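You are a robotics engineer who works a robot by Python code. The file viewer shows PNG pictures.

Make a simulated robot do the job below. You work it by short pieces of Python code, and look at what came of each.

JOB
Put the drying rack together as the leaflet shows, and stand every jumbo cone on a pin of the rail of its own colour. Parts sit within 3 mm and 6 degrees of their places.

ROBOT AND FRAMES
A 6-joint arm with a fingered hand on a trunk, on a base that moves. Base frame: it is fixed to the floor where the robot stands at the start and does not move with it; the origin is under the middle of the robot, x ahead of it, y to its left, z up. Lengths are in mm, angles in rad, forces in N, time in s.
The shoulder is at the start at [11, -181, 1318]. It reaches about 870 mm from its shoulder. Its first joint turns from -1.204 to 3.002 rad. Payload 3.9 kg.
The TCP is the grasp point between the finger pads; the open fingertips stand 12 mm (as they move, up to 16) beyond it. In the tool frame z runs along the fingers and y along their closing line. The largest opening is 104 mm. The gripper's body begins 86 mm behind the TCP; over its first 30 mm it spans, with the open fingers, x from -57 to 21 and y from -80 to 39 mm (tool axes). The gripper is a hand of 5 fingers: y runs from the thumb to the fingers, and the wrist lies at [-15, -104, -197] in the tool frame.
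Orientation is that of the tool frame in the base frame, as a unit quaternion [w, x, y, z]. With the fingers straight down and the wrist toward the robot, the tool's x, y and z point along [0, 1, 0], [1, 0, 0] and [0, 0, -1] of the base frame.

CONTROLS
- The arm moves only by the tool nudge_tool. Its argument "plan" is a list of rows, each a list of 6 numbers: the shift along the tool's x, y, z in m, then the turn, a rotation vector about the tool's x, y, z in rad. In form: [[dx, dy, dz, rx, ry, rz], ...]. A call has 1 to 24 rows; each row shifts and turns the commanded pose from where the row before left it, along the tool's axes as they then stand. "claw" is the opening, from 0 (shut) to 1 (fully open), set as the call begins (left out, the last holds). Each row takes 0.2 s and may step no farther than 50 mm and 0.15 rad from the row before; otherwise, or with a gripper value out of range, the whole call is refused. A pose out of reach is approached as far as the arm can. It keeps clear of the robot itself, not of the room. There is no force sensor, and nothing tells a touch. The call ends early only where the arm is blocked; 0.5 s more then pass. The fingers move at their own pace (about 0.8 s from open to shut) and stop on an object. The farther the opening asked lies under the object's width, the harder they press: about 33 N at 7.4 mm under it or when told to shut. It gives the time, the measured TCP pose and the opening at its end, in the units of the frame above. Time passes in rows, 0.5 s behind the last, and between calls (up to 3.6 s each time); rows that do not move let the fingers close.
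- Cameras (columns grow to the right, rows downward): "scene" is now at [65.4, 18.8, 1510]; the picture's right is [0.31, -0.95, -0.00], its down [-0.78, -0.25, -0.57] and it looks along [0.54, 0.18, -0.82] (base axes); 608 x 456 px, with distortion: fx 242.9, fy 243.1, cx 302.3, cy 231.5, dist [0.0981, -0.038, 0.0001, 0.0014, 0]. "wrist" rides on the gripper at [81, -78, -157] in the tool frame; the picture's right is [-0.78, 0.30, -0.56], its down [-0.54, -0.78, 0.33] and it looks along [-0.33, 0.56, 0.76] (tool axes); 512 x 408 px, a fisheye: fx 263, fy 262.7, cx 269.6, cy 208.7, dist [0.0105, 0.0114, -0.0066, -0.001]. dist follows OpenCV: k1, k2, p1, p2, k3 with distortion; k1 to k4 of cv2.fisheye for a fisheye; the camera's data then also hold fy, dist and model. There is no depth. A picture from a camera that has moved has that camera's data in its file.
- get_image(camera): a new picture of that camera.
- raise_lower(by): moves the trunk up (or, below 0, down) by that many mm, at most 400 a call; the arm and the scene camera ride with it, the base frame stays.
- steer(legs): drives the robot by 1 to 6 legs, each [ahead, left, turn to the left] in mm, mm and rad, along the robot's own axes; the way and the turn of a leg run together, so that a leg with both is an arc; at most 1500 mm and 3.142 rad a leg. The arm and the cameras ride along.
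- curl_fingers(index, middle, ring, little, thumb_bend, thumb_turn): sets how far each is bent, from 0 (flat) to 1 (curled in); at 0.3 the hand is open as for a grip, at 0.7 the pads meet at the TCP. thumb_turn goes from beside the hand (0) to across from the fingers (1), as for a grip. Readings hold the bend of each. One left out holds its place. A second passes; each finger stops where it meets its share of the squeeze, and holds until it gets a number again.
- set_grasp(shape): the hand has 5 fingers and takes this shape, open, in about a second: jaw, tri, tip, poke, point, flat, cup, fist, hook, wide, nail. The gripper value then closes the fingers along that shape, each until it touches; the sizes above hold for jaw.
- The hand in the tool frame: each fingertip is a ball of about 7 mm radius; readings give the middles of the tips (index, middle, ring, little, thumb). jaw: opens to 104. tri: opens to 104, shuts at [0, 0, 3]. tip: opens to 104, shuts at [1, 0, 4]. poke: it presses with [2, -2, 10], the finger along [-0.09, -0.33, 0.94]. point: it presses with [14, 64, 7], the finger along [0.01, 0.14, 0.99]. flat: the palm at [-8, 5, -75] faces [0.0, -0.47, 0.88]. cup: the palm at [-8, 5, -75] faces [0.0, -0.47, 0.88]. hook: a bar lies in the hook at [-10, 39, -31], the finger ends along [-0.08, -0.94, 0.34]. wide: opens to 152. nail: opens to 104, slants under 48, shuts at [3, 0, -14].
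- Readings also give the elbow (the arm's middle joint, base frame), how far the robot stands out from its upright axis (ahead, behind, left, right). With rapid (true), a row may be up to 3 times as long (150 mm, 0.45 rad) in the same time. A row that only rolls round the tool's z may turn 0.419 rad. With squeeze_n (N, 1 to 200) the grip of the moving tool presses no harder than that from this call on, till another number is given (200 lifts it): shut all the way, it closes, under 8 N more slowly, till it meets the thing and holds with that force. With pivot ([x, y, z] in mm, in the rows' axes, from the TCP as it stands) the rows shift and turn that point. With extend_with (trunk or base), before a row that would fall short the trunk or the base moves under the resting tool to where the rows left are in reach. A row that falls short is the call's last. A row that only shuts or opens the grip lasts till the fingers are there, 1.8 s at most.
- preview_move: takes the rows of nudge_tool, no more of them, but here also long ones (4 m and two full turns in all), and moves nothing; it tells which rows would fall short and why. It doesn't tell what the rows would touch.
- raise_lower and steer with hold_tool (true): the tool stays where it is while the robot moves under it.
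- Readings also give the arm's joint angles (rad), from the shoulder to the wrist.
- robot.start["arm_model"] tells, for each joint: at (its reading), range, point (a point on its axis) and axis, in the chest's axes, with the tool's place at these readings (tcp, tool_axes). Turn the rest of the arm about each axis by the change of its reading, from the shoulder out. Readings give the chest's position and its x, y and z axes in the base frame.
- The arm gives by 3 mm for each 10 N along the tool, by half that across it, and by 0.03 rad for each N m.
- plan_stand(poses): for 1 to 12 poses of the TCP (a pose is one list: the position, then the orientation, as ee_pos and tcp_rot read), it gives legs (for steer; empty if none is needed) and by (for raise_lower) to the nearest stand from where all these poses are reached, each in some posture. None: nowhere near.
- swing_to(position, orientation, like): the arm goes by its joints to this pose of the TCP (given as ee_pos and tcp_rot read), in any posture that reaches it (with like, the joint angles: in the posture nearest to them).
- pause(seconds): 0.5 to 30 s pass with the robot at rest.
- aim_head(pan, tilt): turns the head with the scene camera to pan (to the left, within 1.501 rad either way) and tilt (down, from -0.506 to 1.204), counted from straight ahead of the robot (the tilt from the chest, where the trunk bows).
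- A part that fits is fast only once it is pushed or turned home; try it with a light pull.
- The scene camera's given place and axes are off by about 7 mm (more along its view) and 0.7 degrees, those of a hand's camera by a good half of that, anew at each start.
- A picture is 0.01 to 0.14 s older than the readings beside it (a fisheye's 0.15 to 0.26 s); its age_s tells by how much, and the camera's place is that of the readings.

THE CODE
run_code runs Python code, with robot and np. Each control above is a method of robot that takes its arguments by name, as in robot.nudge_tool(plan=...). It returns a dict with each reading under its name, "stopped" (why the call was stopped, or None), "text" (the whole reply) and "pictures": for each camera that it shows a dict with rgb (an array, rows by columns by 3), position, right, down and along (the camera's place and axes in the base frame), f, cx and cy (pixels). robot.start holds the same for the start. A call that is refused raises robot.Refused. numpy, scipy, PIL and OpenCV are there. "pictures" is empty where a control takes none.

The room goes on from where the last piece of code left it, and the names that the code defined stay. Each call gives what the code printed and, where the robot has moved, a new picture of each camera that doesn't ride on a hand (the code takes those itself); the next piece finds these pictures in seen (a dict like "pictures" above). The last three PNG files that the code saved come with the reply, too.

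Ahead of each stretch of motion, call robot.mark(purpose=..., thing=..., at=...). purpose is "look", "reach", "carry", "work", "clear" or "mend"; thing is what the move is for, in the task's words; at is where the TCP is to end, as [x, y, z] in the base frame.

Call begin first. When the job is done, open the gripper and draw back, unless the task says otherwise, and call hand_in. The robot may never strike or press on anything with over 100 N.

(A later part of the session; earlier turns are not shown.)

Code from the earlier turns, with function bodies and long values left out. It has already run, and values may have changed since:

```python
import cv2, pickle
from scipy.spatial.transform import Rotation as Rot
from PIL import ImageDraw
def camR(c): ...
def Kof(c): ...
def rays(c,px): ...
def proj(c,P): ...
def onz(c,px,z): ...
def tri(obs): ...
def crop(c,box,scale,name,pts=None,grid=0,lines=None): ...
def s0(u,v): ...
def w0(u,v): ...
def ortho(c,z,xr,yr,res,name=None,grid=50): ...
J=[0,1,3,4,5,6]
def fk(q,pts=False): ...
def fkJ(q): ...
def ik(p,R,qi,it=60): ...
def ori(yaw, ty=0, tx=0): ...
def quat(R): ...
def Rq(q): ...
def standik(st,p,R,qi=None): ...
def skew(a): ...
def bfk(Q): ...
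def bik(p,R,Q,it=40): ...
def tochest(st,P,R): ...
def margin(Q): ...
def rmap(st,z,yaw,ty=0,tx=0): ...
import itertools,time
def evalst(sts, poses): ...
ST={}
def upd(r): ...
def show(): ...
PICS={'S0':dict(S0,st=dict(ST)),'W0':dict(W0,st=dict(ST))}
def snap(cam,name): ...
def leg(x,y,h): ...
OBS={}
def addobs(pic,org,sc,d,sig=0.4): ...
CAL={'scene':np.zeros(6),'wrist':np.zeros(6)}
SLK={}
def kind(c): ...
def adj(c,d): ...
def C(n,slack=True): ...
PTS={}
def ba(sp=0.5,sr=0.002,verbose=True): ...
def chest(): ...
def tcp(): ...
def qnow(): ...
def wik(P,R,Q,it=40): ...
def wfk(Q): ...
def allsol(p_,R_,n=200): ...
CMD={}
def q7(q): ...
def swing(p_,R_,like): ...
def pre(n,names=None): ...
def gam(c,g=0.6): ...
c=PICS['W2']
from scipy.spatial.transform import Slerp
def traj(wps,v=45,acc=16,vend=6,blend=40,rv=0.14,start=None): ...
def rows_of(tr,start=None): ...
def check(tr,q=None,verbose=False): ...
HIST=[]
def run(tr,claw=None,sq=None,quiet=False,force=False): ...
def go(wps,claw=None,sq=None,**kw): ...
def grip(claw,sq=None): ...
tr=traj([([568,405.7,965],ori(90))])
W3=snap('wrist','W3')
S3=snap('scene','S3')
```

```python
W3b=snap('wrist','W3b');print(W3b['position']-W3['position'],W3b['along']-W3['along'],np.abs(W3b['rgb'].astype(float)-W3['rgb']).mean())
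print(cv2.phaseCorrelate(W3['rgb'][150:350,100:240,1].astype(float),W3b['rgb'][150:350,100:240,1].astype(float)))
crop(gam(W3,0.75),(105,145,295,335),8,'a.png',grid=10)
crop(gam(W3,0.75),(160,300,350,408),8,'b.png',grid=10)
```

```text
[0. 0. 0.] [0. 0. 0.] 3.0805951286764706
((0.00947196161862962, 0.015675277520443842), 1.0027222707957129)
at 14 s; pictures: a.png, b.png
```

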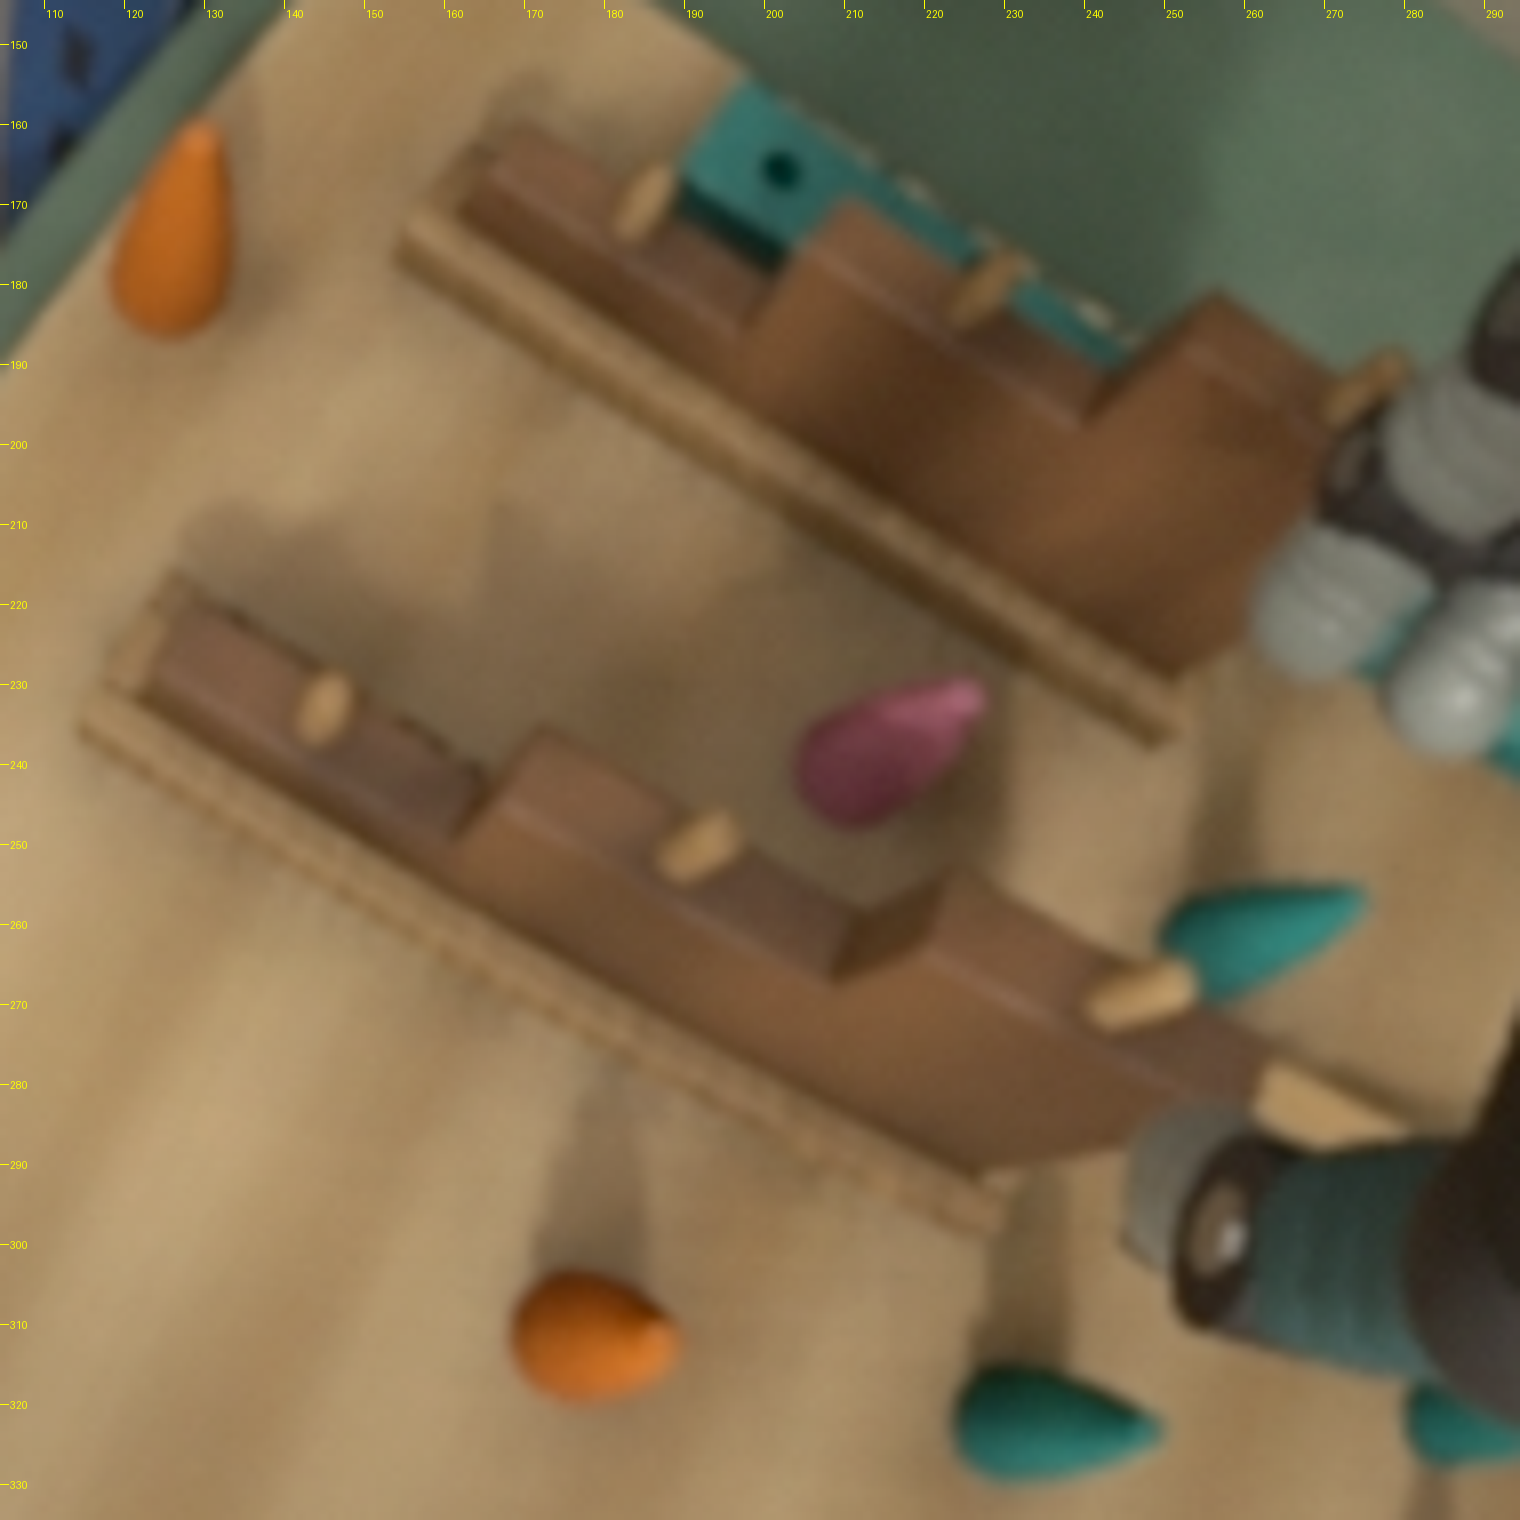

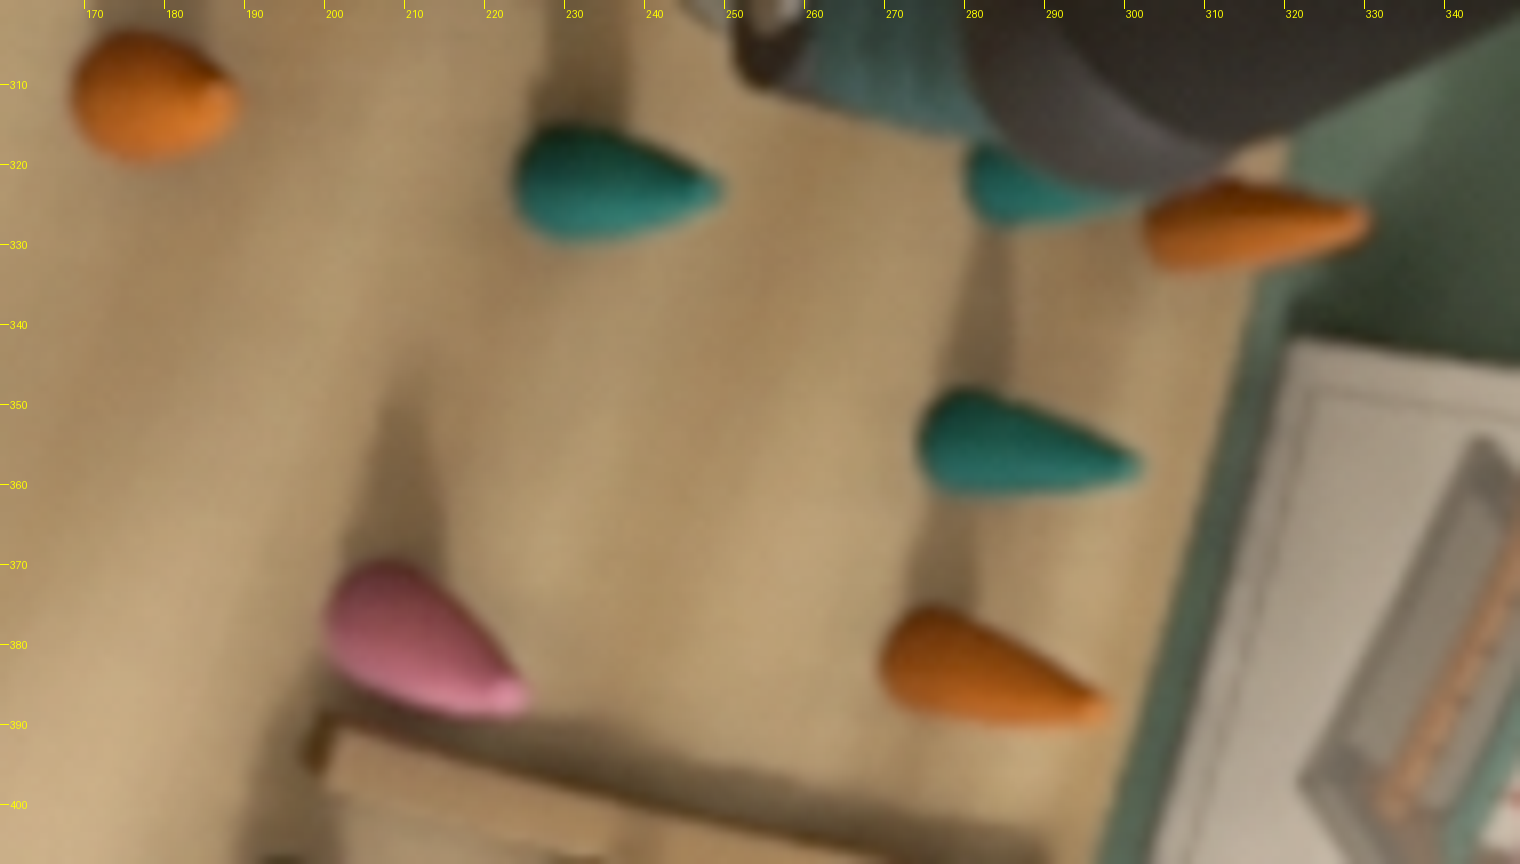

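```python
addobs('W3',(105,145),8,dict(o1=(201,138),p1=(964,700),t1=(1352,902),o2=(658,1338),t2=(1146,1431),hTn=(781,171),A1=(331,694),A2=(717,833),A3=(1176,985),B1=(660,183),B2=(1010,268),B3=(1392,365)))
addobs('W3',(160,300),8,dict(o3=(1357,217),t4=(1127,463),o4=(1094,707),p2=(509,697),lBL=(1292,339)))
addobs('W3',(0,0),3,dict(bFL=(474,380)),0.5)
ba()
src=r'''
from scipy.ndimage import map_coordinates, gaussian_filter1d
def PR(pose): return np.array(pose[:3]),cv2.Rodrigues(np.array([pose[3],pose[4],0.]))[0]@cv2.Rodrigues(np.array([0,0,pose[5]*1.]))[0]
def topose(p_,R_):
    z=R_[:,2];a=np.cross([0,0,1.],z);n=np.linalg.norm(a);a=a/n*np.arctan2(n,z[2]) if n>1e-9 else a*0
    M=cv2.Rodrigues(a)[0].T@R_;return np.r_[p_,a[0],a[1],np.arctan2(M[1,0],M[0,0])]
EX,EY,EZ=np.eye(3)
def boxE(lo,hi,skip_bottom=False):
    E=[];b=np.array([lo,hi],float)
    for a in range(3):
        i,j=[k for k in range(3) if k!=a]
        for si in (0,1):
            for sj in (0,1):
                if skip_bottom and a!=2 and j==2 and sj==0: continue
                p0=np.zeros(3);p0[i]=b[si,i];p0[j]=b[sj,j];p1=p0.copy();p0[a]=b[0,a];p1[a]=b[1,a]
                E.append((p0,p1,np.eye(3)[i]*(2*si-1),np.eye(3)[j]*(2*sj-1)))
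    return E
def rectE(lo,hi,z):
    c=np.array([[lo[0],lo[1],z],[hi[0],lo[1],z],[hi[0],hi[1],z],[lo[0],hi[1],z]],float)
    return [(c[i],c[(i+1)%4],EZ,EZ) for i in range(4)]
def geo(ty,s):
    # edges, occluding boxes, lathes (cx,cy,zs,rs), circles (centre,r)
    E=[];B=[];La=[];Ci=[]
    if ty=='cone': La=[(0,0,np.linspace(0,s[4],4),np.array(s[:4]))]
    if ty=='side':
        L,t,h1,dh,pr,ph,pp=s
        xs=[-1.5*L,-pp/2,pp/2,1.5*L];hs=[h1,h1+dh,h1+2*dh]
        poly=[(xs[0],0),(xs[3],0),(xs[3],hs[2]),(xs[2],hs[2]),(xs[2],hs[1]),(xs[1],hs[1]),(xs[1],hs[0]),(xs[0],hs[0])]
        N=[-EZ,EX,EZ,-EX,EZ,-EX,EZ,-EX]
        for i in range(8):
            a,b=poly[i],poly[(i+1)%8]
            for sg in (-1,1):E.append((np.array([a[0],sg*t/2,a[1]]),np.array([b[0],sg*t/2,b[1]]),N[i],EY*sg))
            E.append((np.array([a[0],-t/2,a[1]]),np.array([a[0],t/2,a[1]]),N[i],N[i-1]))
        for i in range(3):
            B.append(([xs[i],-t/2,0],[xs[3],t/2,hs[i]]));La.append(((i-1)*pp,0,np.array([hs[i],hs[i]+ph]),np.array([pr,pr])))
    if ty=='rail':
        L,w_,t,hs,hr=s;lo,hi=[-w_/2,-L/2,0],[w_/2,L/2,t];E=boxE(lo,hi);B=[(lo,hi)];Ci=[(np.array([0,sg*hs/2,t]),hr) for sg in(-1,1)]
    if ty=='base':
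        Lx,Ly,t,sp,ol,ow,fh,il,iw=s;lo,hi=[-Lx/2,-Ly/2,0],[Lx/2,Ly/2,t];E=boxE(lo,hi);B=[(lo,hi)]
        for sg in(-1,1):
            y=sg*sp/2;E+=boxE([-ol/2,y-ow/2,t],[ol/2,y+ow/2,t+fh]);E+=rectE([-il/2,y-iw/2],[il/2,y+iw/2],t+fh)
            B+=[([-ol/2,y-ow/2,t],[ol/2,y-iw/2,t+fh]),([-ol/2,y+iw/2,t],[ol/2,y+ow/2,t+fh]),([-ol/2,y-ow/2,t],[-il/2,y+ow/2,t+fh]),([il/2,y-ow/2,t],[ol/2,y+ow/2,t+fh])]
    if ty=='board':
        lo,hi=[-s[0]/2,-s[1]/2,-s[2]],[s[0]/2,s[1]/2,0];E=boxE(lo,hi);B=[(lo,hi)]
    if ty=='leaf':
        E=rectE([-s[0]/2,-s[1]/2],[s[0]/2,s[1]/2],0);B=[([-s[0]/2,-s[1]/2,-3],[s[0]/2,s[1]/2,0])]
    if ty=='holder':
        lo,hi=[-s[0]/2,-s[1]/2,0],[s[0]/2,s[1]/2,s[2]];E=[];B=[(lo,hi)]
    return E,B,La,Ci
def mksamples(ty,s,cl,step):
    # a recipe, linear in the shape: cl is the camera in the object's frame
    E,B,La,Ci=geo(ty,s);rec=[]
    for i,(a,b,n1,n2) in enumerate(E):
        m=(a+b)/2;v=(cl-m)/np.linalg.norm(cl-m)
        if max(v@n1,v@n2)<0.0:continue
        L=np.linalg.norm(b-a);n=int(np.clip((L-2*step)/step,1,60));mg=min(0.5,1.2*step/L)
        rec.append(('E',i,np.linspace(mg,1-mg,n) if n>1 else np.array([.5])))
    for i,(cx,cy,zs,rs) in enumerate(La):
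        rho=np.hypot(cl[0]-cx,cl[1]-cy);pc=np.arctan2(cl[1]-cy,cl[0]-cx);H=zs[-1]-zs[0]
        co=np.polyfit(zs,rs,len(zs)-1)
        def ang(u):
            z=zs[0]+u*H;return (np.polyval(co,z)-np.polyval(np.polyder(co),z)*(z-cl[2]))/rho
        us=np.linspace(0.08,0.92,max(2,int(H/step*0.7)));cs=ang(us);ok=np.abs(cs)<0.95
        for sg in(-1,1):
            if ok.any():rec.append(('L',i,us[ok],pc+sg*np.arccos(cs[ok]),0))
        a0=np.arccos(np.clip(ang(0.),-1,1));a1=np.arccos(np.clip(ang(1.),-1,1))
        n=max(3,int(2*a0*rs[0]/step*1.3));rec.append(('L',i,np.zeros(n),pc+np.linspace(-a0,a0,n+2)[1:-1],1))
        if a1<3.0:
            n=3;rec.append(('L',i,np.ones(n),pc+np.pi+np.linspace(-1,1,n+2)[1:-1]*(np.pi-a1),1))
    for i,(c_,r_) in enumerate(Ci):rec.append(('C',i,np.linspace(0,2*np.pi,9)[:-1]))
    return rec
def evsamples(ty,s,rec):
    E,B,La,Ci=geo(ty,s);P=[];T=[];I=[]
    for k,r_ in enumerate(rec):
        if r_[0]=='E':
            a,b=E[r_[1]][:2];P.append(a+(b-a)*r_[2][:,None]);T.append(np.tile((b-a)/np.linalg.norm(b-a),(len(r_[2]),1)))
        elif r_[0]=='L':
            cx,cy,zs,rs=La[r_[1]];co=np.polyfit(zs,rs,len(zs)-1);z=zs[0]+r_[2]*(zs[-1]-zs[0]);rr=np.polyval(co,z);c_,s_=np.cos(r_[3]),np.sin(r_[3])
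            P.append(np.c_[cx+rr*c_,cy+rr*s_,z]);dr=np.polyval(np.polyder(co),z)
            T.append(np.c_[-s_,c_,0*z] if r_[4] else np.c_[dr*c_,dr*s_,1+0*z])
        else:
            c0,rr=Ci[r_[1]];c_,s_=np.cos(r_[2]),np.sin(r_[2]);P.append(c0+rr*np.c_[c_,s_,0*c_]);T.append(np.c_[-s_,c_,0*c_])
        I.append(np.full(len(P[-1]),k))
    if not P:return np.zeros((0,3)),np.zeros((0,3)),np.zeros(0,int)
    return np.concatenate(P),np.concatenate(T),np.concatenate(I)
def segdist(P,c0,a,b):
    # distance of the sight lines c0->P to the segment a-b
    ts=np.linspace(0,1,max(2,int(np.linalg.norm(b-a)/4)+2));X=a+(b-a)*ts[:,None];d=P-c0;L=np.linalg.norm(d,axis=1);d=d/L[:,None]
    t=np.clip(d@(X-c0).T,0,L[:,None]);D=np.linalg.norm(c0+d[:,None]*t[:,:,None]-X[None],axis=2);return D,ts
def occluded(P,c0,objs,me,mg):
    oc=np.zeros(len(P),bool)
    for o,pose in objs.items():
        ty=TYP[o];E,B,La,Ci=geo(ty,SHP[ty]);t,R_=PR(pose);cl=(c0-t)@R_;Pl=(P-t)@R_;d=Pl-cl;L=np.linalg.norm(d,axis=1)
        for lo,hi in B:
            g=-0.4 if (o==me or ty in('board',)) else 0.0
            if o!=me and ty!='board': g=mg
            lo=np.array(lo)-g;hi=np.array(hi)+g
            with np.errstate(all='ignore'):t0=(lo-cl)/d;t1=(hi-cl)/d
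            tn=np.minimum(t0,t1).max(1);tf=np.maximum(t0,t1).min(1)
            oc|=(tn<tf)&(tn<1-(1.5 if ty=='board' else 0.2)/L)&(tf>0)&(ty!='board' or me=='board')
        for cx,cy,zs,rs in La:
            if o==me and ty=='cone':continue
            D,ts=segdist(Pl,cl,np.array([cx,cy,zs[0]]),np.array([cx,cy,zs[-1]]));rr=np.interp(ts,np.linspace(0,1,len(rs)),rs)
            hit=(D<rr+mg).any(1)
            if o==me: hit&=np.hypot(Pl[:,0]-cx,Pl[:,1]-cy)>rs[0]+0.2
            oc|=hit
    return oc
HANDPOLY=np.array([(292,172),(335,158),(368,156),(475,245),(512,240),(512,408),(405,408),(400,358),(362,330),(358,303),(320,324),(296,328),(276,312),(278,285),(296,256),(318,236),(322,220),(325,210),(300,200)],np.float32)
def toolof(n):
    c=PICS[n]
    if kind(c)=='wrist':
        R_=camR(c)@MNT[1].T;return c['position']-R_@MNT[0],R_
    return np.array(c['st']['ee_pos'],float),Rq(c['st']['tcp_rot'])
def robotmask(n,P,uv):
    c=C(n);st=c['st'];t,R_=toolof(n);ft=np.array(st['fingertips']);caps=[]
    oc=np.zeros(len(P),bool)
    for i in range(5):
        if i<4:
            if ft[i,2]<-25:continue
            k=np.array([ft[i,0]+1,55+0.2*ft[i,1],-45]);m=(ft[i]+k)/2+np.array([0,3,6]);caps+=[(ft[i],m,9.5),(m,k,11)]
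        else:
            k=np.array([2,-42+0.2*ft[i,1],-50]);caps+=[(ft[i],(ft[i]+k)/2,10.5),((ft[i]+k)/2,k,13)]
    caps=[(t+R_@a,t+R_@b,r_) for a,b,r_ in caps]
    if kind(c)=='wrist':
        oc|=np.array([cv2.pointPolygonTest(HANDPOLY,(float(u),float(v)),True)>-2 for u,v in uv],bool)
        oc|=np.hypot(uv[:,0]-269.6,uv[:,1]-208.7)>268
    else:
        pc=np.array(st['chest position']);Rc=np.array(st['chest axes']).T;Pj=bfk(np.array(st['joint angles'])[J][None])[3][0]@Rc.T+pc
        caps+=[(Pj[1],Pj[2],75),(Pj[2],Pj[3],65),(Pj[3],Pj[4],75),(Pj[4],t+R_@[-15,10,-70],62),(t+R_@[81,-78,-157],Pj[4],35),(t+R_@[-15,40,-50],t+R_@[0,-40,-70],42)]
    for a,b,r_ in caps: oc|=(segdist(P,c['position'],a,b)[0]<r_).any(1)
    return oc
def feat(n):
    c=PICS[n]
    if 'F' not in c:
        x=c['rgb'].astype(np.float32)+6;Y=x.mean(2);c['F']=np.stack([Y*0.9,(x[...,0]-x[...,1])*1.5,(x[...,1]-x[...,2])*1.5],2)
    return c['F']
def edgefind(n,uv,nr,w_):
    F=feat(n);ss=np.arange(-w_-1.5,w_+1.51,0.25);tg=np.c_[-nr[:,1],nr[:,0]];prof=0
    for o in(-0.7,0,0.7):
        X=uv[:,None]+nr[:,None]*ss[None,:,None]+o*tg[:,None]
        prof=prof+np.stack([map_coordinates(F[...,k],[X[...,1],X[...,0]],order=1,mode='nearest') for k in range(3)],2)/3
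    g=np.linalg.norm(gaussian_filter1d(prof,2.4,axis=1,order=1,mode='nearest'),axis=2)*4
    pk=(g[:,1:-1]>=g[:,:-2])&(g[:,1:-1]>g[:,2:]);sc=np.where(pk&(np.abs(ss[1:-1])<=w_),g[:,1:-1]*np.exp(-0.5*(ss[1:-1]/w_)**2),0)
    i=sc.argmax(1)+1;k=np.arange(len(uv));a,b,c_=g[k,i-1],g[k,i],g[k,i+1]
    off=ss[i]+0.25*0.5*(a-c_)/np.minimum(a-2*b+c_,-1e-6)
    return np.clip(off,-w_,w_),np.where(sc.max(1)>0,b,0)
def objpose(o,n,pose=None,cam=None):
    pose=POSE[o] if pose is None else pose;t,R_=PR(pose)
    return t,R_
def measure(n,o,w_,others,minsep=2.2,gmin=3.0):
    c=C(n);ty=TYP[o];t,R_=PR(POSE[o]);cl=(c['position']-t)@R_;pxmm=np.linalg.norm(cl)/c['f']
    rec=mksamples(ty,SHP[ty],cl,2.0*pxmm);Pl,Tl,I=evsamples(ty,SHP[ty],rec)
    if len(Pl)==0:return None
    P=Pl@R_.T+t;uv=proj(c,P);tg=proj(c,P+0.2*Tl@R_.T)-uv;tg/=np.linalg.norm(tg,axis=1)[:,None]+1e-12;nr=np.c_[-tg[:,1],tg[:,0]]
    H,W=c['rgb'].shape[:2];ok=(uv[:,0]>4)&(uv[:,0]<W-5)&(uv[:,1]>4)&(uv[:,1]<H-5)&((P-c['position'])@c['along']>20)
    if not ok.any():return None
    ok&=~occluded(P,c['position'],{k:POSE[k] for k in set(others)|{o}},o,1.2*pxmm)
    vis=ok.copy();ok&=~robotmask(n,P,uv)
    if ty!='cone':
        d=uv[None]-uv[:,None];dn=np.abs((d*nr[:,None]).sum(2));dt=np.abs((d*tg[:,None]).sum(2));par=np.abs(tg@tg.T)>0.8
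        isE=np.array([r_[0]=='E' for r_ in rec])[I]
        Lm=np.array([np.linalg.norm(np.diff(uv[I==k],axis=0),axis=1).max() if (I==k).sum()>1 else 2 for k in range(len(rec))])[I]
        near=(dn<minsep)&(dn>0.35)&(dt<np.maximum(2,0.6*Lm)[None])&par&(I[None]!=I[:,None])&vis[None]&isE[None]&isE[:,None]
        ok&=~near.any(1)
    if ok.sum()<3:return None
    off,g=edgefind(n,uv[ok],nr[ok],w_);good=g>gmin;idx=np.where(ok)[0][good]
    if len(idx)<3:return None
    Ds=[]
    for k in range(len(SHP[ty])):
        s2=np.array(SHP[ty],float);s2[k]+=0.1;Ds.append((evsamples(ty,s2,rec)[0][idx]-Pl[idx])/0.1)
    return dict(n=n,o=o,ty=ty,Pl=Pl[idx],D=np.stack(Ds,2),s0=np.array(SHP[ty],float),nr=nr[idx],tgt=uv[idx]+nr[idx]*off[good,None],g=g[good],I=I[idx],rec=rec)
def mres(m,cam,pose,shp):
    t,R_=PR(pose);return ((proj(adj(PICS[m['n']],cam),(m['Pl']+m['D']@(shp-m['s0']))@R_.T+t)-m['tgt'])*m['nr']).sum(1)
def efit(items,free,others=None,ws=(2.5,1.8,1.5),ties=None,verbose=True,sig=0.3,**kw):
    # free: {(table,key):(prior mean,prior sd)} with table in cal, slk, pose, shp; ties: rows ({(table,key,i):coef},value,sd)
    TB=dict(cal=CAL,slk=SLK,pose=POSE,shp=SHP);ix={};n0=0
    for n,o in items:SLK.setdefault(n,np.zeros(6))
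    for k in free:
        TB[k[0]][k[1]]=np.array(TB[k[0]][k[1]],float);ix[k]=slice(n0,n0+len(TB[k[0]][k[1]]));n0=ix[k].stop
    mu=np.concatenate([np.array(free[k][0],float) for k in free]);sd=np.concatenate([np.array(free[k][1],float)*np.ones(ix[k].stop-ix[k].start) for k in free])
    e6=np.array([.01]*3+[1e-4]*3)
    for w_ in ws:
        M=[m for m in (measure(n,o,w_,(others[n] if isinstance(others,dict) else others) or [],**kw) for n,o in items) if m]
        for it in range(4):
            x=np.concatenate([TB[k[0]][k[1]] for k in free]);A=np.diag(1/sd**2);b=(mu-x)/sd**2
            for co,val,s_ in ties or []:
                row=np.zeros(n0);cur=0
                for (tb,key,i),cf in co.items():
                    cur+=cf*TB[tb][key][i]
                    if (tb,key) in ix:row[ix[(tb,key)].start+i]=cf
                A+=np.outer(row,row)/s_**2;b+=row*(val-cur)/s_**2
            for m in M:
                kd=kind(PICS[m['n']]);cam=CAL[kd]+SLK[m['n']];pose=POSE[m['o']];shp=np.array(SHP[m['ty']],float);r0=mres(m,cam,pose,shp);m['r']=r0;Jm=np.zeros((len(r0),n0))
                ks=[k for k in(('cal',kd),('slk',m['n'])) if k in ix]
                if ks:
                    Jc=np.stack([(mres(m,cam+e6*np.eye(6)[i],pose,shp)-r0)/e6[i] for i in range(6)],1)
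                    for k in ks:Jm[:,ix[k]]=Jc
                if ('pose',m['o']) in ix:Jm[:,ix[('pose',m['o'])]]=np.stack([(mres(m,cam,pose+e6*np.eye(6)[i],shp)-r0)/e6[i] for i in range(6)],1)
                if ('shp',m['ty']) in ix:Jm[:,ix[('shp',m['ty'])]]=np.stack([(mres(m,cam,pose,shp+.01*np.eye(len(shp))[i])-r0)/.01 for i in range(len(shp))],1)
                cnt=np.bincount(m['I'])[m['I']];sc=sig*(w_/1.5)**1.5
                wt=1/(sig**2+(1.5/m['g'])**2+0.12**2*cnt)/(1+(r0/(1.5*sc))**2)
                A+=Jm.T@(Jm*wt[:,None]);b-=Jm.T@(wt*r0)
            dx=np.linalg.solve(A,b)
            for k in free:TB[k[0]][k[1]]=TB[k[0]][k[1]]+dx[ix[k]]
    cov=np.linalg.inv(A);out={k:np.sqrt(np.diag(cov))[ix[k]] for k in free}
    if verbose:
        for k in free:
            sc=np.array([1,1,1,1e3,1e3,1e3]) if k[0]!='shp' else 1
            print(k,(TB[k[0]][k[1]]*sc).round(1),'+-',(out[k]*sc).round(1))
        for n in sorted({m['n'] for m in M}):
            r_=np.concatenate([m['r'] for m in M if m['n']==n]);print(n,len(r_),'med',np.median(np.abs(r_)).round(2),end='; ')
        print()
    return M,out
def overlay(n,objs,box,scale,name,M=None,g=0.75,pts=None):
    c=C(n);im=crop(gam(c,g),box,scale,name,grid=10,pts=pts);d=ImageDraw.Draw(im);x0,y0=int(box[0]),int(box[1])
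    T=lambda p_:((p_[0]+.5-x0)*scale,(p_[1]+.5-y0)*scale)
    for o in objs:
        ty=TYP[o];t,R_=PR(POSE[o]);cl=(c['position']-t)@R_
        Pl,Tl,I=evsamples(ty,SHP[ty],mksamples(ty,SHP[ty],cl,0.8*np.linalg.norm(cl)/c['f']))
        if len(Pl)==0:continue
        P=Pl@R_.T+t;ok=~occluded(P,c['position'],{o:POSE[o]},o,0)
        for p_ in proj(c,P[ok]):X,Y=T(p_);d.rectangle([X-.5,Y-.5,X+.5,Y+.5],fill=(0,255,255))
    for m in M or []:
        if m['n']==n:
            for p_ in m['tgt']:X,Y=T(p_);d.ellipse([X-1.5,Y-1.5,X+1.5,Y+1.5],fill=(255,255,0))
    im.save(name);return im
def setmnt():
    global MNT
    ps=[];rs=[]
    for n,c in PICS.items():
        if kind(c)=='wrist':
            Rt=Rq(c['st']['tcp_rot']);ps.append((c['position']-np.array(c['st']['ee_pos']))@Rt);rs.append(Rt.T@camR(c))
    MNT=(np.mean(ps,0),Rot.from_matrix(rs).mean().as_matrix());print('mount',MNT[0],np.std(ps,0),len(ps))
'''
open('vis.py','w').write(src);exec(src)
del PICS['W3b']
setmnt()
zb=PTS['bFL'][2]
CONES=[c_+str(i) for c_ in 'pto' for i in range(1,6)]
TYP={k:'cone' for k in CONES};TYP.update(A='side',B='side',rP='rail',rT='rail',rO='rail',base='base',board='board',leaf='leaf',hA='holder',hB='holder')
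SHP=dict(cone=np.array([9,7.3,5,2.5,45.]),side=np.array([46,12,32,30,2.5,14,46.]),rail=np.array([256,24,12,230,3.]),base=np.array([160,280,8,230,152,26,10,141,14.]),board=np.array([348,798,4.]),leaf=np.array([300,418.]),holder=np.array([152,25,8.]))
POSE={k:np.r_[PTS[k][:2],zb,0,0,0] for k in CONES}
for k in 'AB':
    d=PTS[k+'3']-PTS[k+'1'];POSE[k]=np.r_[(PTS[k+'3']+PTS[k+'1'])[:2]/2,zb,0,0,np.arctan2(d[1],d[0])];POSE['h'+k]=POSE[k].copy()
for k,a,b in(('rP','hPl','hPr'),('rT','hTn','hTf'),('rO','hOn','hOf')):
    d=PTS[a]-PTS[b];POSE[k]=np.r_[(PTS[a]+PTS[b])[:2]/2,zb,0,0,np.arctan2(-d[0],d[1])]
POSE['board']=np.r_[np.mean([PTS[k] for k in('bFL','bFR','bBL','bBR')],0),0,0,-0.006]
u=(PTS['lTL']+PTS['lTR']-PTS['lBL']-PTS['lBR'])/2
POSE['leaf']=np.r_[np.mean([PTS[k] for k in('lTL','lTR','lBL','lBR')],0),0,-np.arctan2(u[2],u[0]),0]
cs=onz(C('S2'),[(285+u_/8-.5,200+v_/8-.5) for u_,v_ in((290,481),(1047,570))],zb+8);cw=onz(C('W2'),[(100+u_/11-.5,200+v_/11-.5) for u_,v_ in((140,200),(1285,322))],zb+8);print(cs,cw)
d=cs[0]-cs[1];yaw=np.arctan2(-d[0],d[1]);Lx=np.linalg.norm(cw[1]-cw[0]);print(np.linalg.norm(d),Lx,yaw)
SHP['base'][:2]=Lx,np.linalg.norm(d)
POSE['base']=np.r_[cs.mean(0)[:2]+Lx/2*np.array([np.cos(yaw),np.sin(yaw)]),zb,0,0,yaw]
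ALL=list(POSE)
overlay('W3',ALL,(105,145,345,400),6,'a.png');overlay('W2',ALL,(90,130,290,408),5,'b.png');overlay('S2',ALL,(150,190,470,310),5,'c.png')
```

```text
scene [  1.7  -0.8  11.3 -10.6  -0.4   2.4] [1.8 2.2 2.4 2.4 2.6 2.4]
wrist [ 0.1  0.9 -3.1  1.7  5.5  7.9] [1.6 1.3 2.4 2.2 2.1 2.3]
S0 rms 0.22 [ 0.1 -0.1 -0.   0.1  0.2  0.9] []
S1 rms 0.17 [-0.1  0.1  0.1 -0.3 -0.2 -0.2] []
S2 rms 0.07 [ 0.   0.   0.  -0.3 -0.1 -0.6] []
W0 rms 0.43 [ 0.  -0.1 -0.3  1.4 -1.4  2.5] []
W1 rms 0.33 [-0.   0.1 -0.1 -0.4  1.  -0.6] [('A3', array([ 1.5, -0.5])), ('tBL', array([1.1, 0.4]))]
W2 rms 0.2 [ 0.1  0.3  0.5 -1.6  1.1  0.3] []
W3 rms 0.18 [-0.  -0.3 -0.2  0.8  0.1 -0.9] []
A1 [484.8 407.1 855.2] [1.2 1.2 3.1]
A2 [530.7 407.1 885.2] [1.3 1.2 3.1]
A3 [576.5 406.4 915.9] [1.4 1.3 3.1]
B1 [485.7 497.3 855.2] [1.3 1.5 3.1]
B2 [531.6 497.3 885.1] [1.4 1.5 3.1]
B3 [576.4 495.8 916. ] [1.5 1.6 3.1]
bBL [766.4 555.6 809.7] [2.3 2.3 3.3]
bBR [ 758.  -241.7  809.8] [3.1 2.2 3.3]
bFL [417.1 556.8 809.8] [1.2 1.7 3.2]
bFR [ 412.8 -241.   809.7] [1.7 1.7 3.3]
hOf [ 740.6 -216.9  822.4] [2.6 2.  3.2]
hOn [ 510.6 -213.8  822.4] [1.8 1.7 3.2]
hPl [731.2 198.5 822.4] [1.9 1.5 3.2]
hPr [727.  -31.  822.4] [2.  1.6 3.2]
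hTf [731.3 529.8 822.4] [2.1 2.1 3.2]
hTn [501.6 534.2 822.4] [1.3 1.6 3.2]
lBL [780.2 392.3 808.4] [2.2 1.8 3.4]
lBR [780.7 -26.5 808.5] [2.3 1.7 3.4]
lTL [ 931.3  392.  1067.7] [3.  2.3 3.1]
lTR [ 927.1  -26.7 1067.7] [3.5 2.1 3.2]
o1 [429.5 462.1 855.6] [1.1 1.2 3.1]
o2 [556.3 355.7 855.6] [1.3 1.2 3.1]
o3 [743.2 406.3 855.6] [1.9 1.6 3.1]
o4 [713.8 316.2 855.6] [1.7 1.5 3.1]
o5 [739.3 -80.8 855.6] [2.2 1.7 3.1]
p1 [559.3 452.9 855.6] [1.4 1.4 3.1]
p2 [620.5 297.3 855.8] [1.4 1.3 3.1]
p3 [670.1 253.5 855.6] [1.6 1.4 3.1]
p4 [658.6 190.4 855.6] [1.6 1.3 3.1]
p5 [ 459.2 -169.7  855.6] [1.5 1.5 3.1]
t1 [627.8 456.9 855.6] [1.5 1.5 3.1]
t2 [623.1 370.8 855.6] [1.5 1.3 3.1]
t3 [700.1 401.1 855.6] [1.8 1.6 3.1]
t4 [707.  354.3 855.5] [1.7 1.5 3.1]
t5 [621.4 248.2 855.6] [1.4 1.3 3.1]
tBL [978.2 691.9 801.4] [3.9 3.7 3.8]
tBR [ 973.3 -262.7  801.5] [3.9 2.6 3.8]
tFR [ 397.4 -258.4  801.5] [1.8 1.8 3.8]
mount [  81.859  -77.332 -156.985] [0.691 0.645 0.88 ] 4
[[ 546.936  118.88   817.814]
 [ 507.996 -159.984  817.814]] [[545.037 120.251 817.814]
 [705.782  97.446 817.814]]
281.5704131078414 162.3539010214496 -0.13873909028485895
at 14 s; pictures: a.png, b.png, c.png
```

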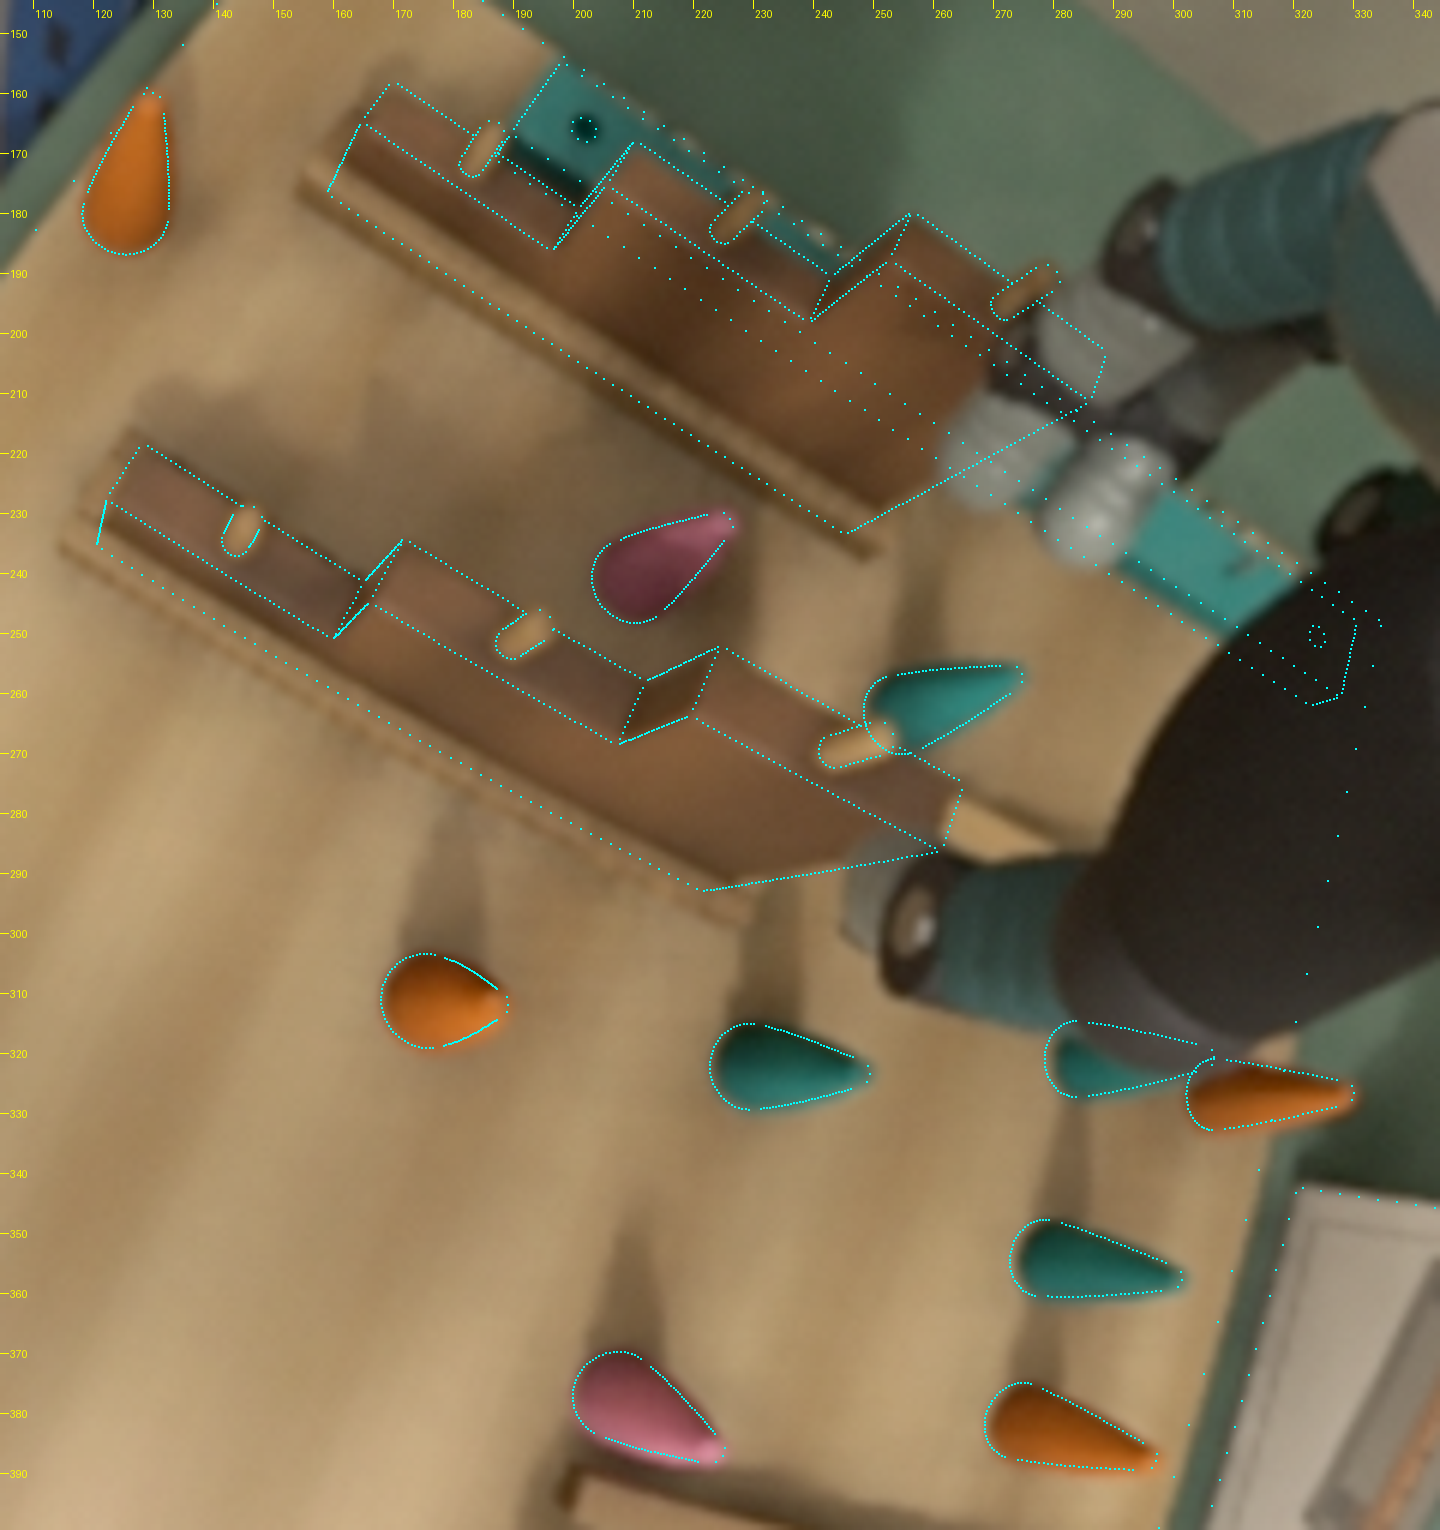

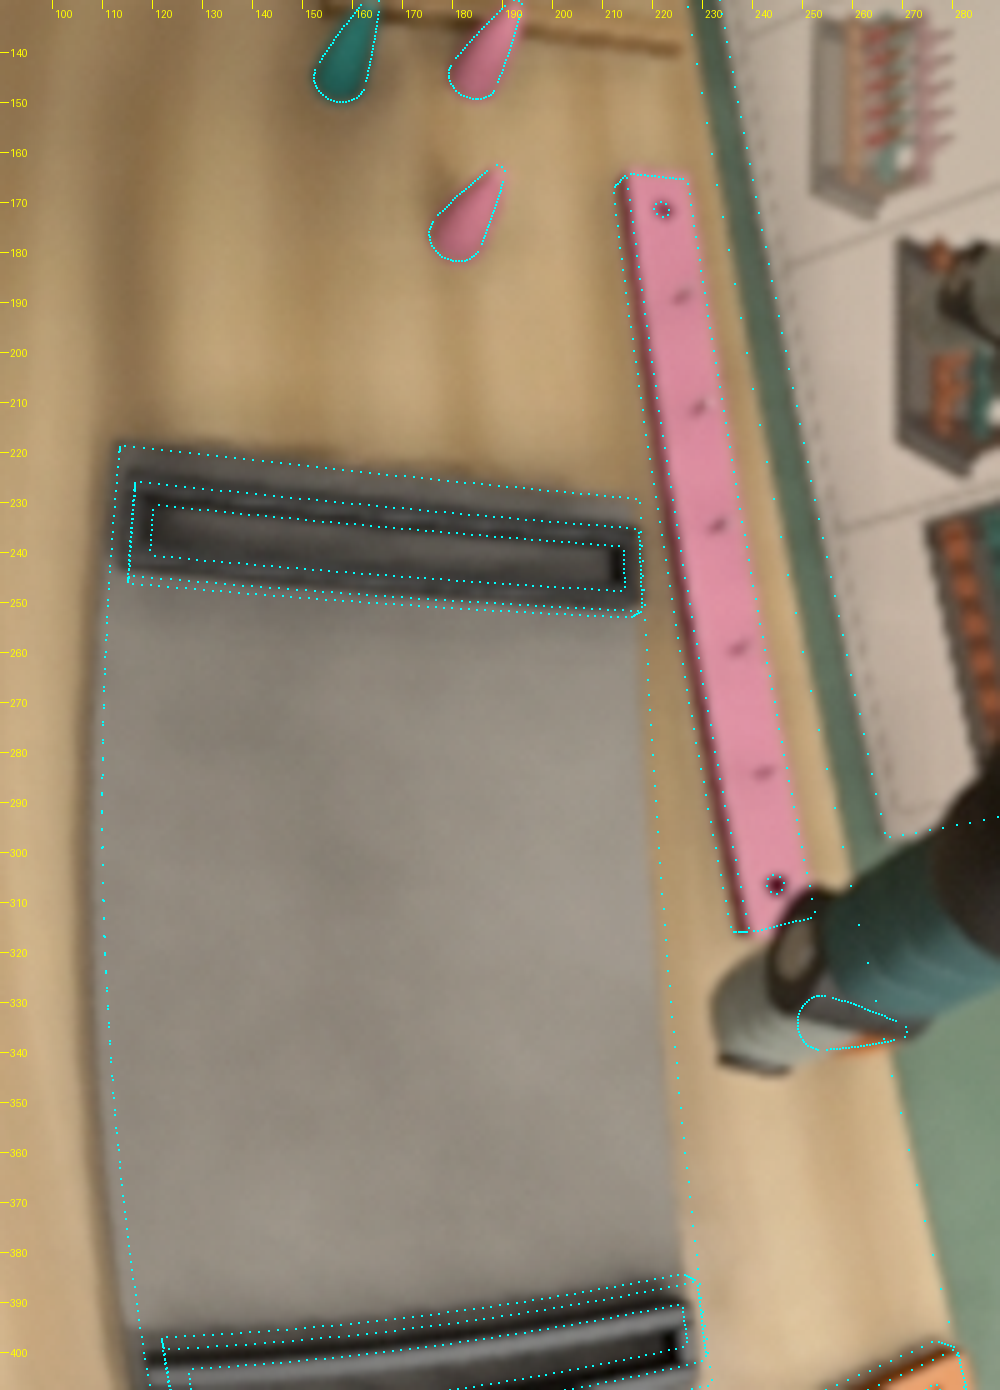

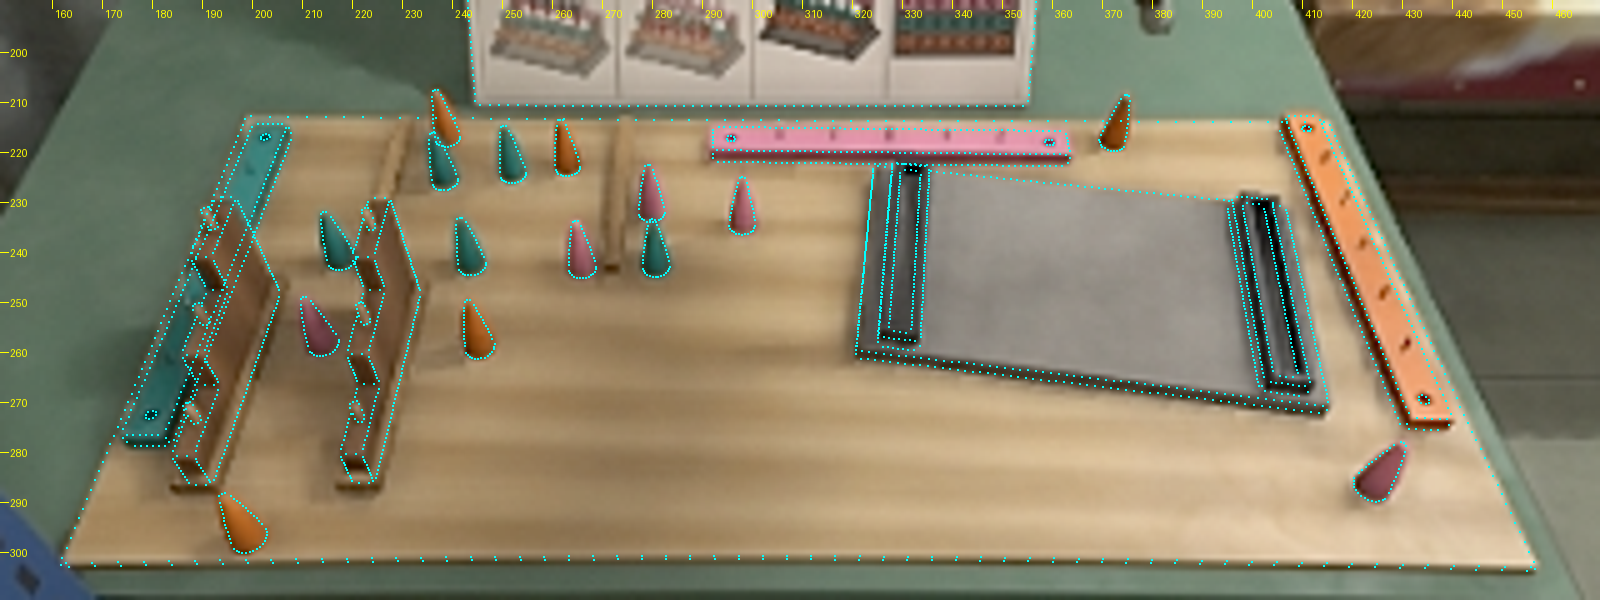

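```python
def bigfit(pics,objs,ws=(2.5,1.8,1.5),sp=0.3,sr=0.001):
    items=[(n,o) for n in pics for o in objs]
    free={('cal','scene'):(np.zeros(6),[4,4,7,.008,.008,.008]),('cal','wrist'):(np.zeros(6),[2.5,2.5,4,.005,.005,.005])}
    for n in pics:free[('slk',n)]=(np.zeros(6),[sp]*3+[sr]*3)
    ties=[]
    for o in objs:
        pz=POSE[o].copy()
        if o!='leaf':pz[3:5]=0
        free[('pose',o)]=(pz,[20,20,20]+([.05,.05] if o=='leaf' else [1e-5,1e-5])+[1e-5 if TYP[o]=='cone' else .05])
        if o not in('leaf','board'):ties.append(({('pose',o,2):1,('pose','board',2):-1},0,0.02))
    for ty in sorted({TYP[o] for o in objs}):free[('shp',ty)]=(SHP[ty].copy(),2.)
    return efit(items,free,ALL,ws=ws,ties=ties)
SHP['base'][:]=[162,281,8,230,153,26,12,142,14]
t=time.time()
M,sd=bigfit(['W0','W1','W2','W3','S0','S2'],[o for o in ALL if o[0]!='h']);print(time.time()-t)
for k in 'AB':POSE['h'+k]=POSE[k].copy()
overlay('W3',ALL,(105,145,345,400),6,'a.png',M);overlay('W2',ALL,(90,130,290,408),5,'b.png',M);overlay('W0',ALL,(20,0,280,290),5,'c.png',M)
```

```text
('cal', 'scene') [  3.1   0.   10.8 -10.2  -0.9   3.9] +- [1.  1.5 1.7 1.2 1.4 1.3]
('cal', 'wrist') [-1.1  0.7 -3.7  0.4  7.5  8.2] +- [1.2 0.8 1.6 1.  0.9 1.1]
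('slk', 'W0') [-0.  -0.3 -0.3  0.9 -0.7  0.6] +- [0.3 0.3 0.3 0.7 0.8 0.7]
('slk', 'W1') [ 0.2  0.1 -0.2 -0.2  1.3 -0.6] +- [0.3 0.3 0.2 0.6 0.7 0.6]
('slk', 'W2') [-0.1  0.5  0.4 -1.   0.8  0.9] +- [0.2 0.2 0.2 0.6 0.7 0.6]
('slk', 'W3') [-0.1 -0.3  0.1  0.3 -1.  -0.6] +- [0.3 0.3 0.2 0.7 0.8 0.7]
('slk', 'S0') [ 0.   0.   0.   0.1  0.1 -0. ] +- [0.3 0.3 0.3 0.8 0.8 0.8]
('slk', 'S2') [-0.  -0.  -0.  -0.3 -0.1  0.1] +- [0.3 0.3 0.3 0.8 0.8 0.8]
('pose', 'p1') [559.1 452.6 811.2   0.    0.   -0. ] +- [0.6 0.6 2.1 0.  0.  0. ]
('pose', 'p2') [619.4 296.5 811.2   0.    0.   -0. ] +- [0.6 0.6 2.1 0.  0.  0. ]
('pose', 'p3') [669.7 252.1 811.2   0.    0.   -0. ] +- [0.6 0.7 2.1 0.  0.  0. ]
('pose', 'p4') [657.9 189.2 811.2   0.    0.    0. ] +- [0.6 0.7 2.1 0.  0.  0. ]
('pose', 'p5') [ 457.5 -170.6  811.2    0.     0.    -0. ] +- [0.7 0.6 2.1 0.  0.  0. ]
('pose', 't1') [627.1 456.  811.2   0.   -0.    0. ] +- [0.7 0.7 2.1 0.  0.  0. ]
('pose', 't2') [622.6 370.  811.2   0.   -0.    0. ] +- [0.6 0.6 2.1 0.  0.  0. ]
('pose', 't3') [700.9 400.1 811.2   0.   -0.    0. ] +- [0.7 0.7 2.1 0.  0.  0. ]
('pose', 't4') [707.3 353.2 811.2   0.   -0.    0. ] +- [0.7 0.7 2.1 0.  0.  0. ]
('pose', 't5') [620.  247.1 811.2   0.   -0.   -0. ] +- [0.6 0.6 2.1 0.  0.  0. ]
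('pose', 'o1') [428.6 461.3 811.2   0.    0.    0. ] +- [0.5 0.5 2.1 0.  0.  0. ]
('pose', 'o2') [555.6 354.7 811.2   0.    0.   -0. ] +- [0.5 0.6 2.1 0.  0.  0. ]
('pose', 'o3') [742.9 404.5 811.2   0.    0.    0. ] +- [0.8 0.8 2.1 0.  0.  0. ]
('pose', 'o4') [713.7 314.9 811.2   0.    0.    0. ] +- [0.7 0.7 2.1 0.  0.  0. ]
('pose', 'o5') [736.9 -82.  811.2   0.   -0.    0. ] +- [0.9 0.8 2.1 0.  0.  0. ]
('pose', 'A') [530.1 406.1 811.2   0.    0.    2.4] +- [0.5 0.5 2.1 0.  0.  2.1]
('pose', 'B') [531.  496.1 811.2   0.    0.   -3.9] +- [0.6 0.6 2.1 0.  0.  2.9]
('pose', 'rP') [728.9  83.4 811.2   0.   -0.  -21.5] +- [0.7 0.7 2.1 0.  0.  1.8]
('pose', 'rT') [ 616.1  531.4  811.2   -0.     0.  1551.6] +- [0.7 0.7 2.1 0.  0.  1.9]
('pose', 'rO') [ 624.6 -216.6  811.2   -0.    -0.  1551.7] +- [0.8 0.8 2.1 0.  0.  2. ]
('pose', 'board') [587.9 156.2 811.2   0.   -0.   -7.8] +- [0.6 0.6 2.1 0.  0.  1.4]
('pose', 'leaf') [  854.5   181.4   937.6    -2.4 -1048.4    -3.1] +- [0.8 0.9 2.1 2.8 3.3 1.8]
('pose', 'base') [ 602.9  -31.4  811.2   -0.    -0.  -150. ] +- [0.7 0.6 2.1 0.  0.  1.5]
('shp', 'base') [160.7 280.4  12.2 227.2 154.6  26.4   7.4 143.2  13. ] +- [0.3 0.4 0.3 0.3 0.3 0.2 0.3 0.6 0.2]
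('shp', 'board') [347.7 796.9   4. ] +- [0.5 0.9 2. ]
('shp', 'cone') [ 9.1  7.9  5.8  2.7 43. ] +- [0.1 0.1 0.1 0.2 0.3]
('shp', 'leaf') [300. 420.] +- [0.5 0.5]
('shp', 'rail') [259.4  23.8  10.6 229.8   3.5] +- [0.4 0.2 0.2 0.4 0.1]
('shp', 'side') [45.7 11.5 29.7 29.6  2.4 15.2 46. ] +- [0.1 0.1 0.3 0.1 0.1 0.2 0.1]
S0 876 med 0.15; S2 974 med 0.18; W0 1096 med 0.16; W1 1084 med 0.23; W2 1426 med 0.15; W3 743 med 0.19; 
22.062406539916992
at 14 s; pictures: a.png, b.png, c.png
```

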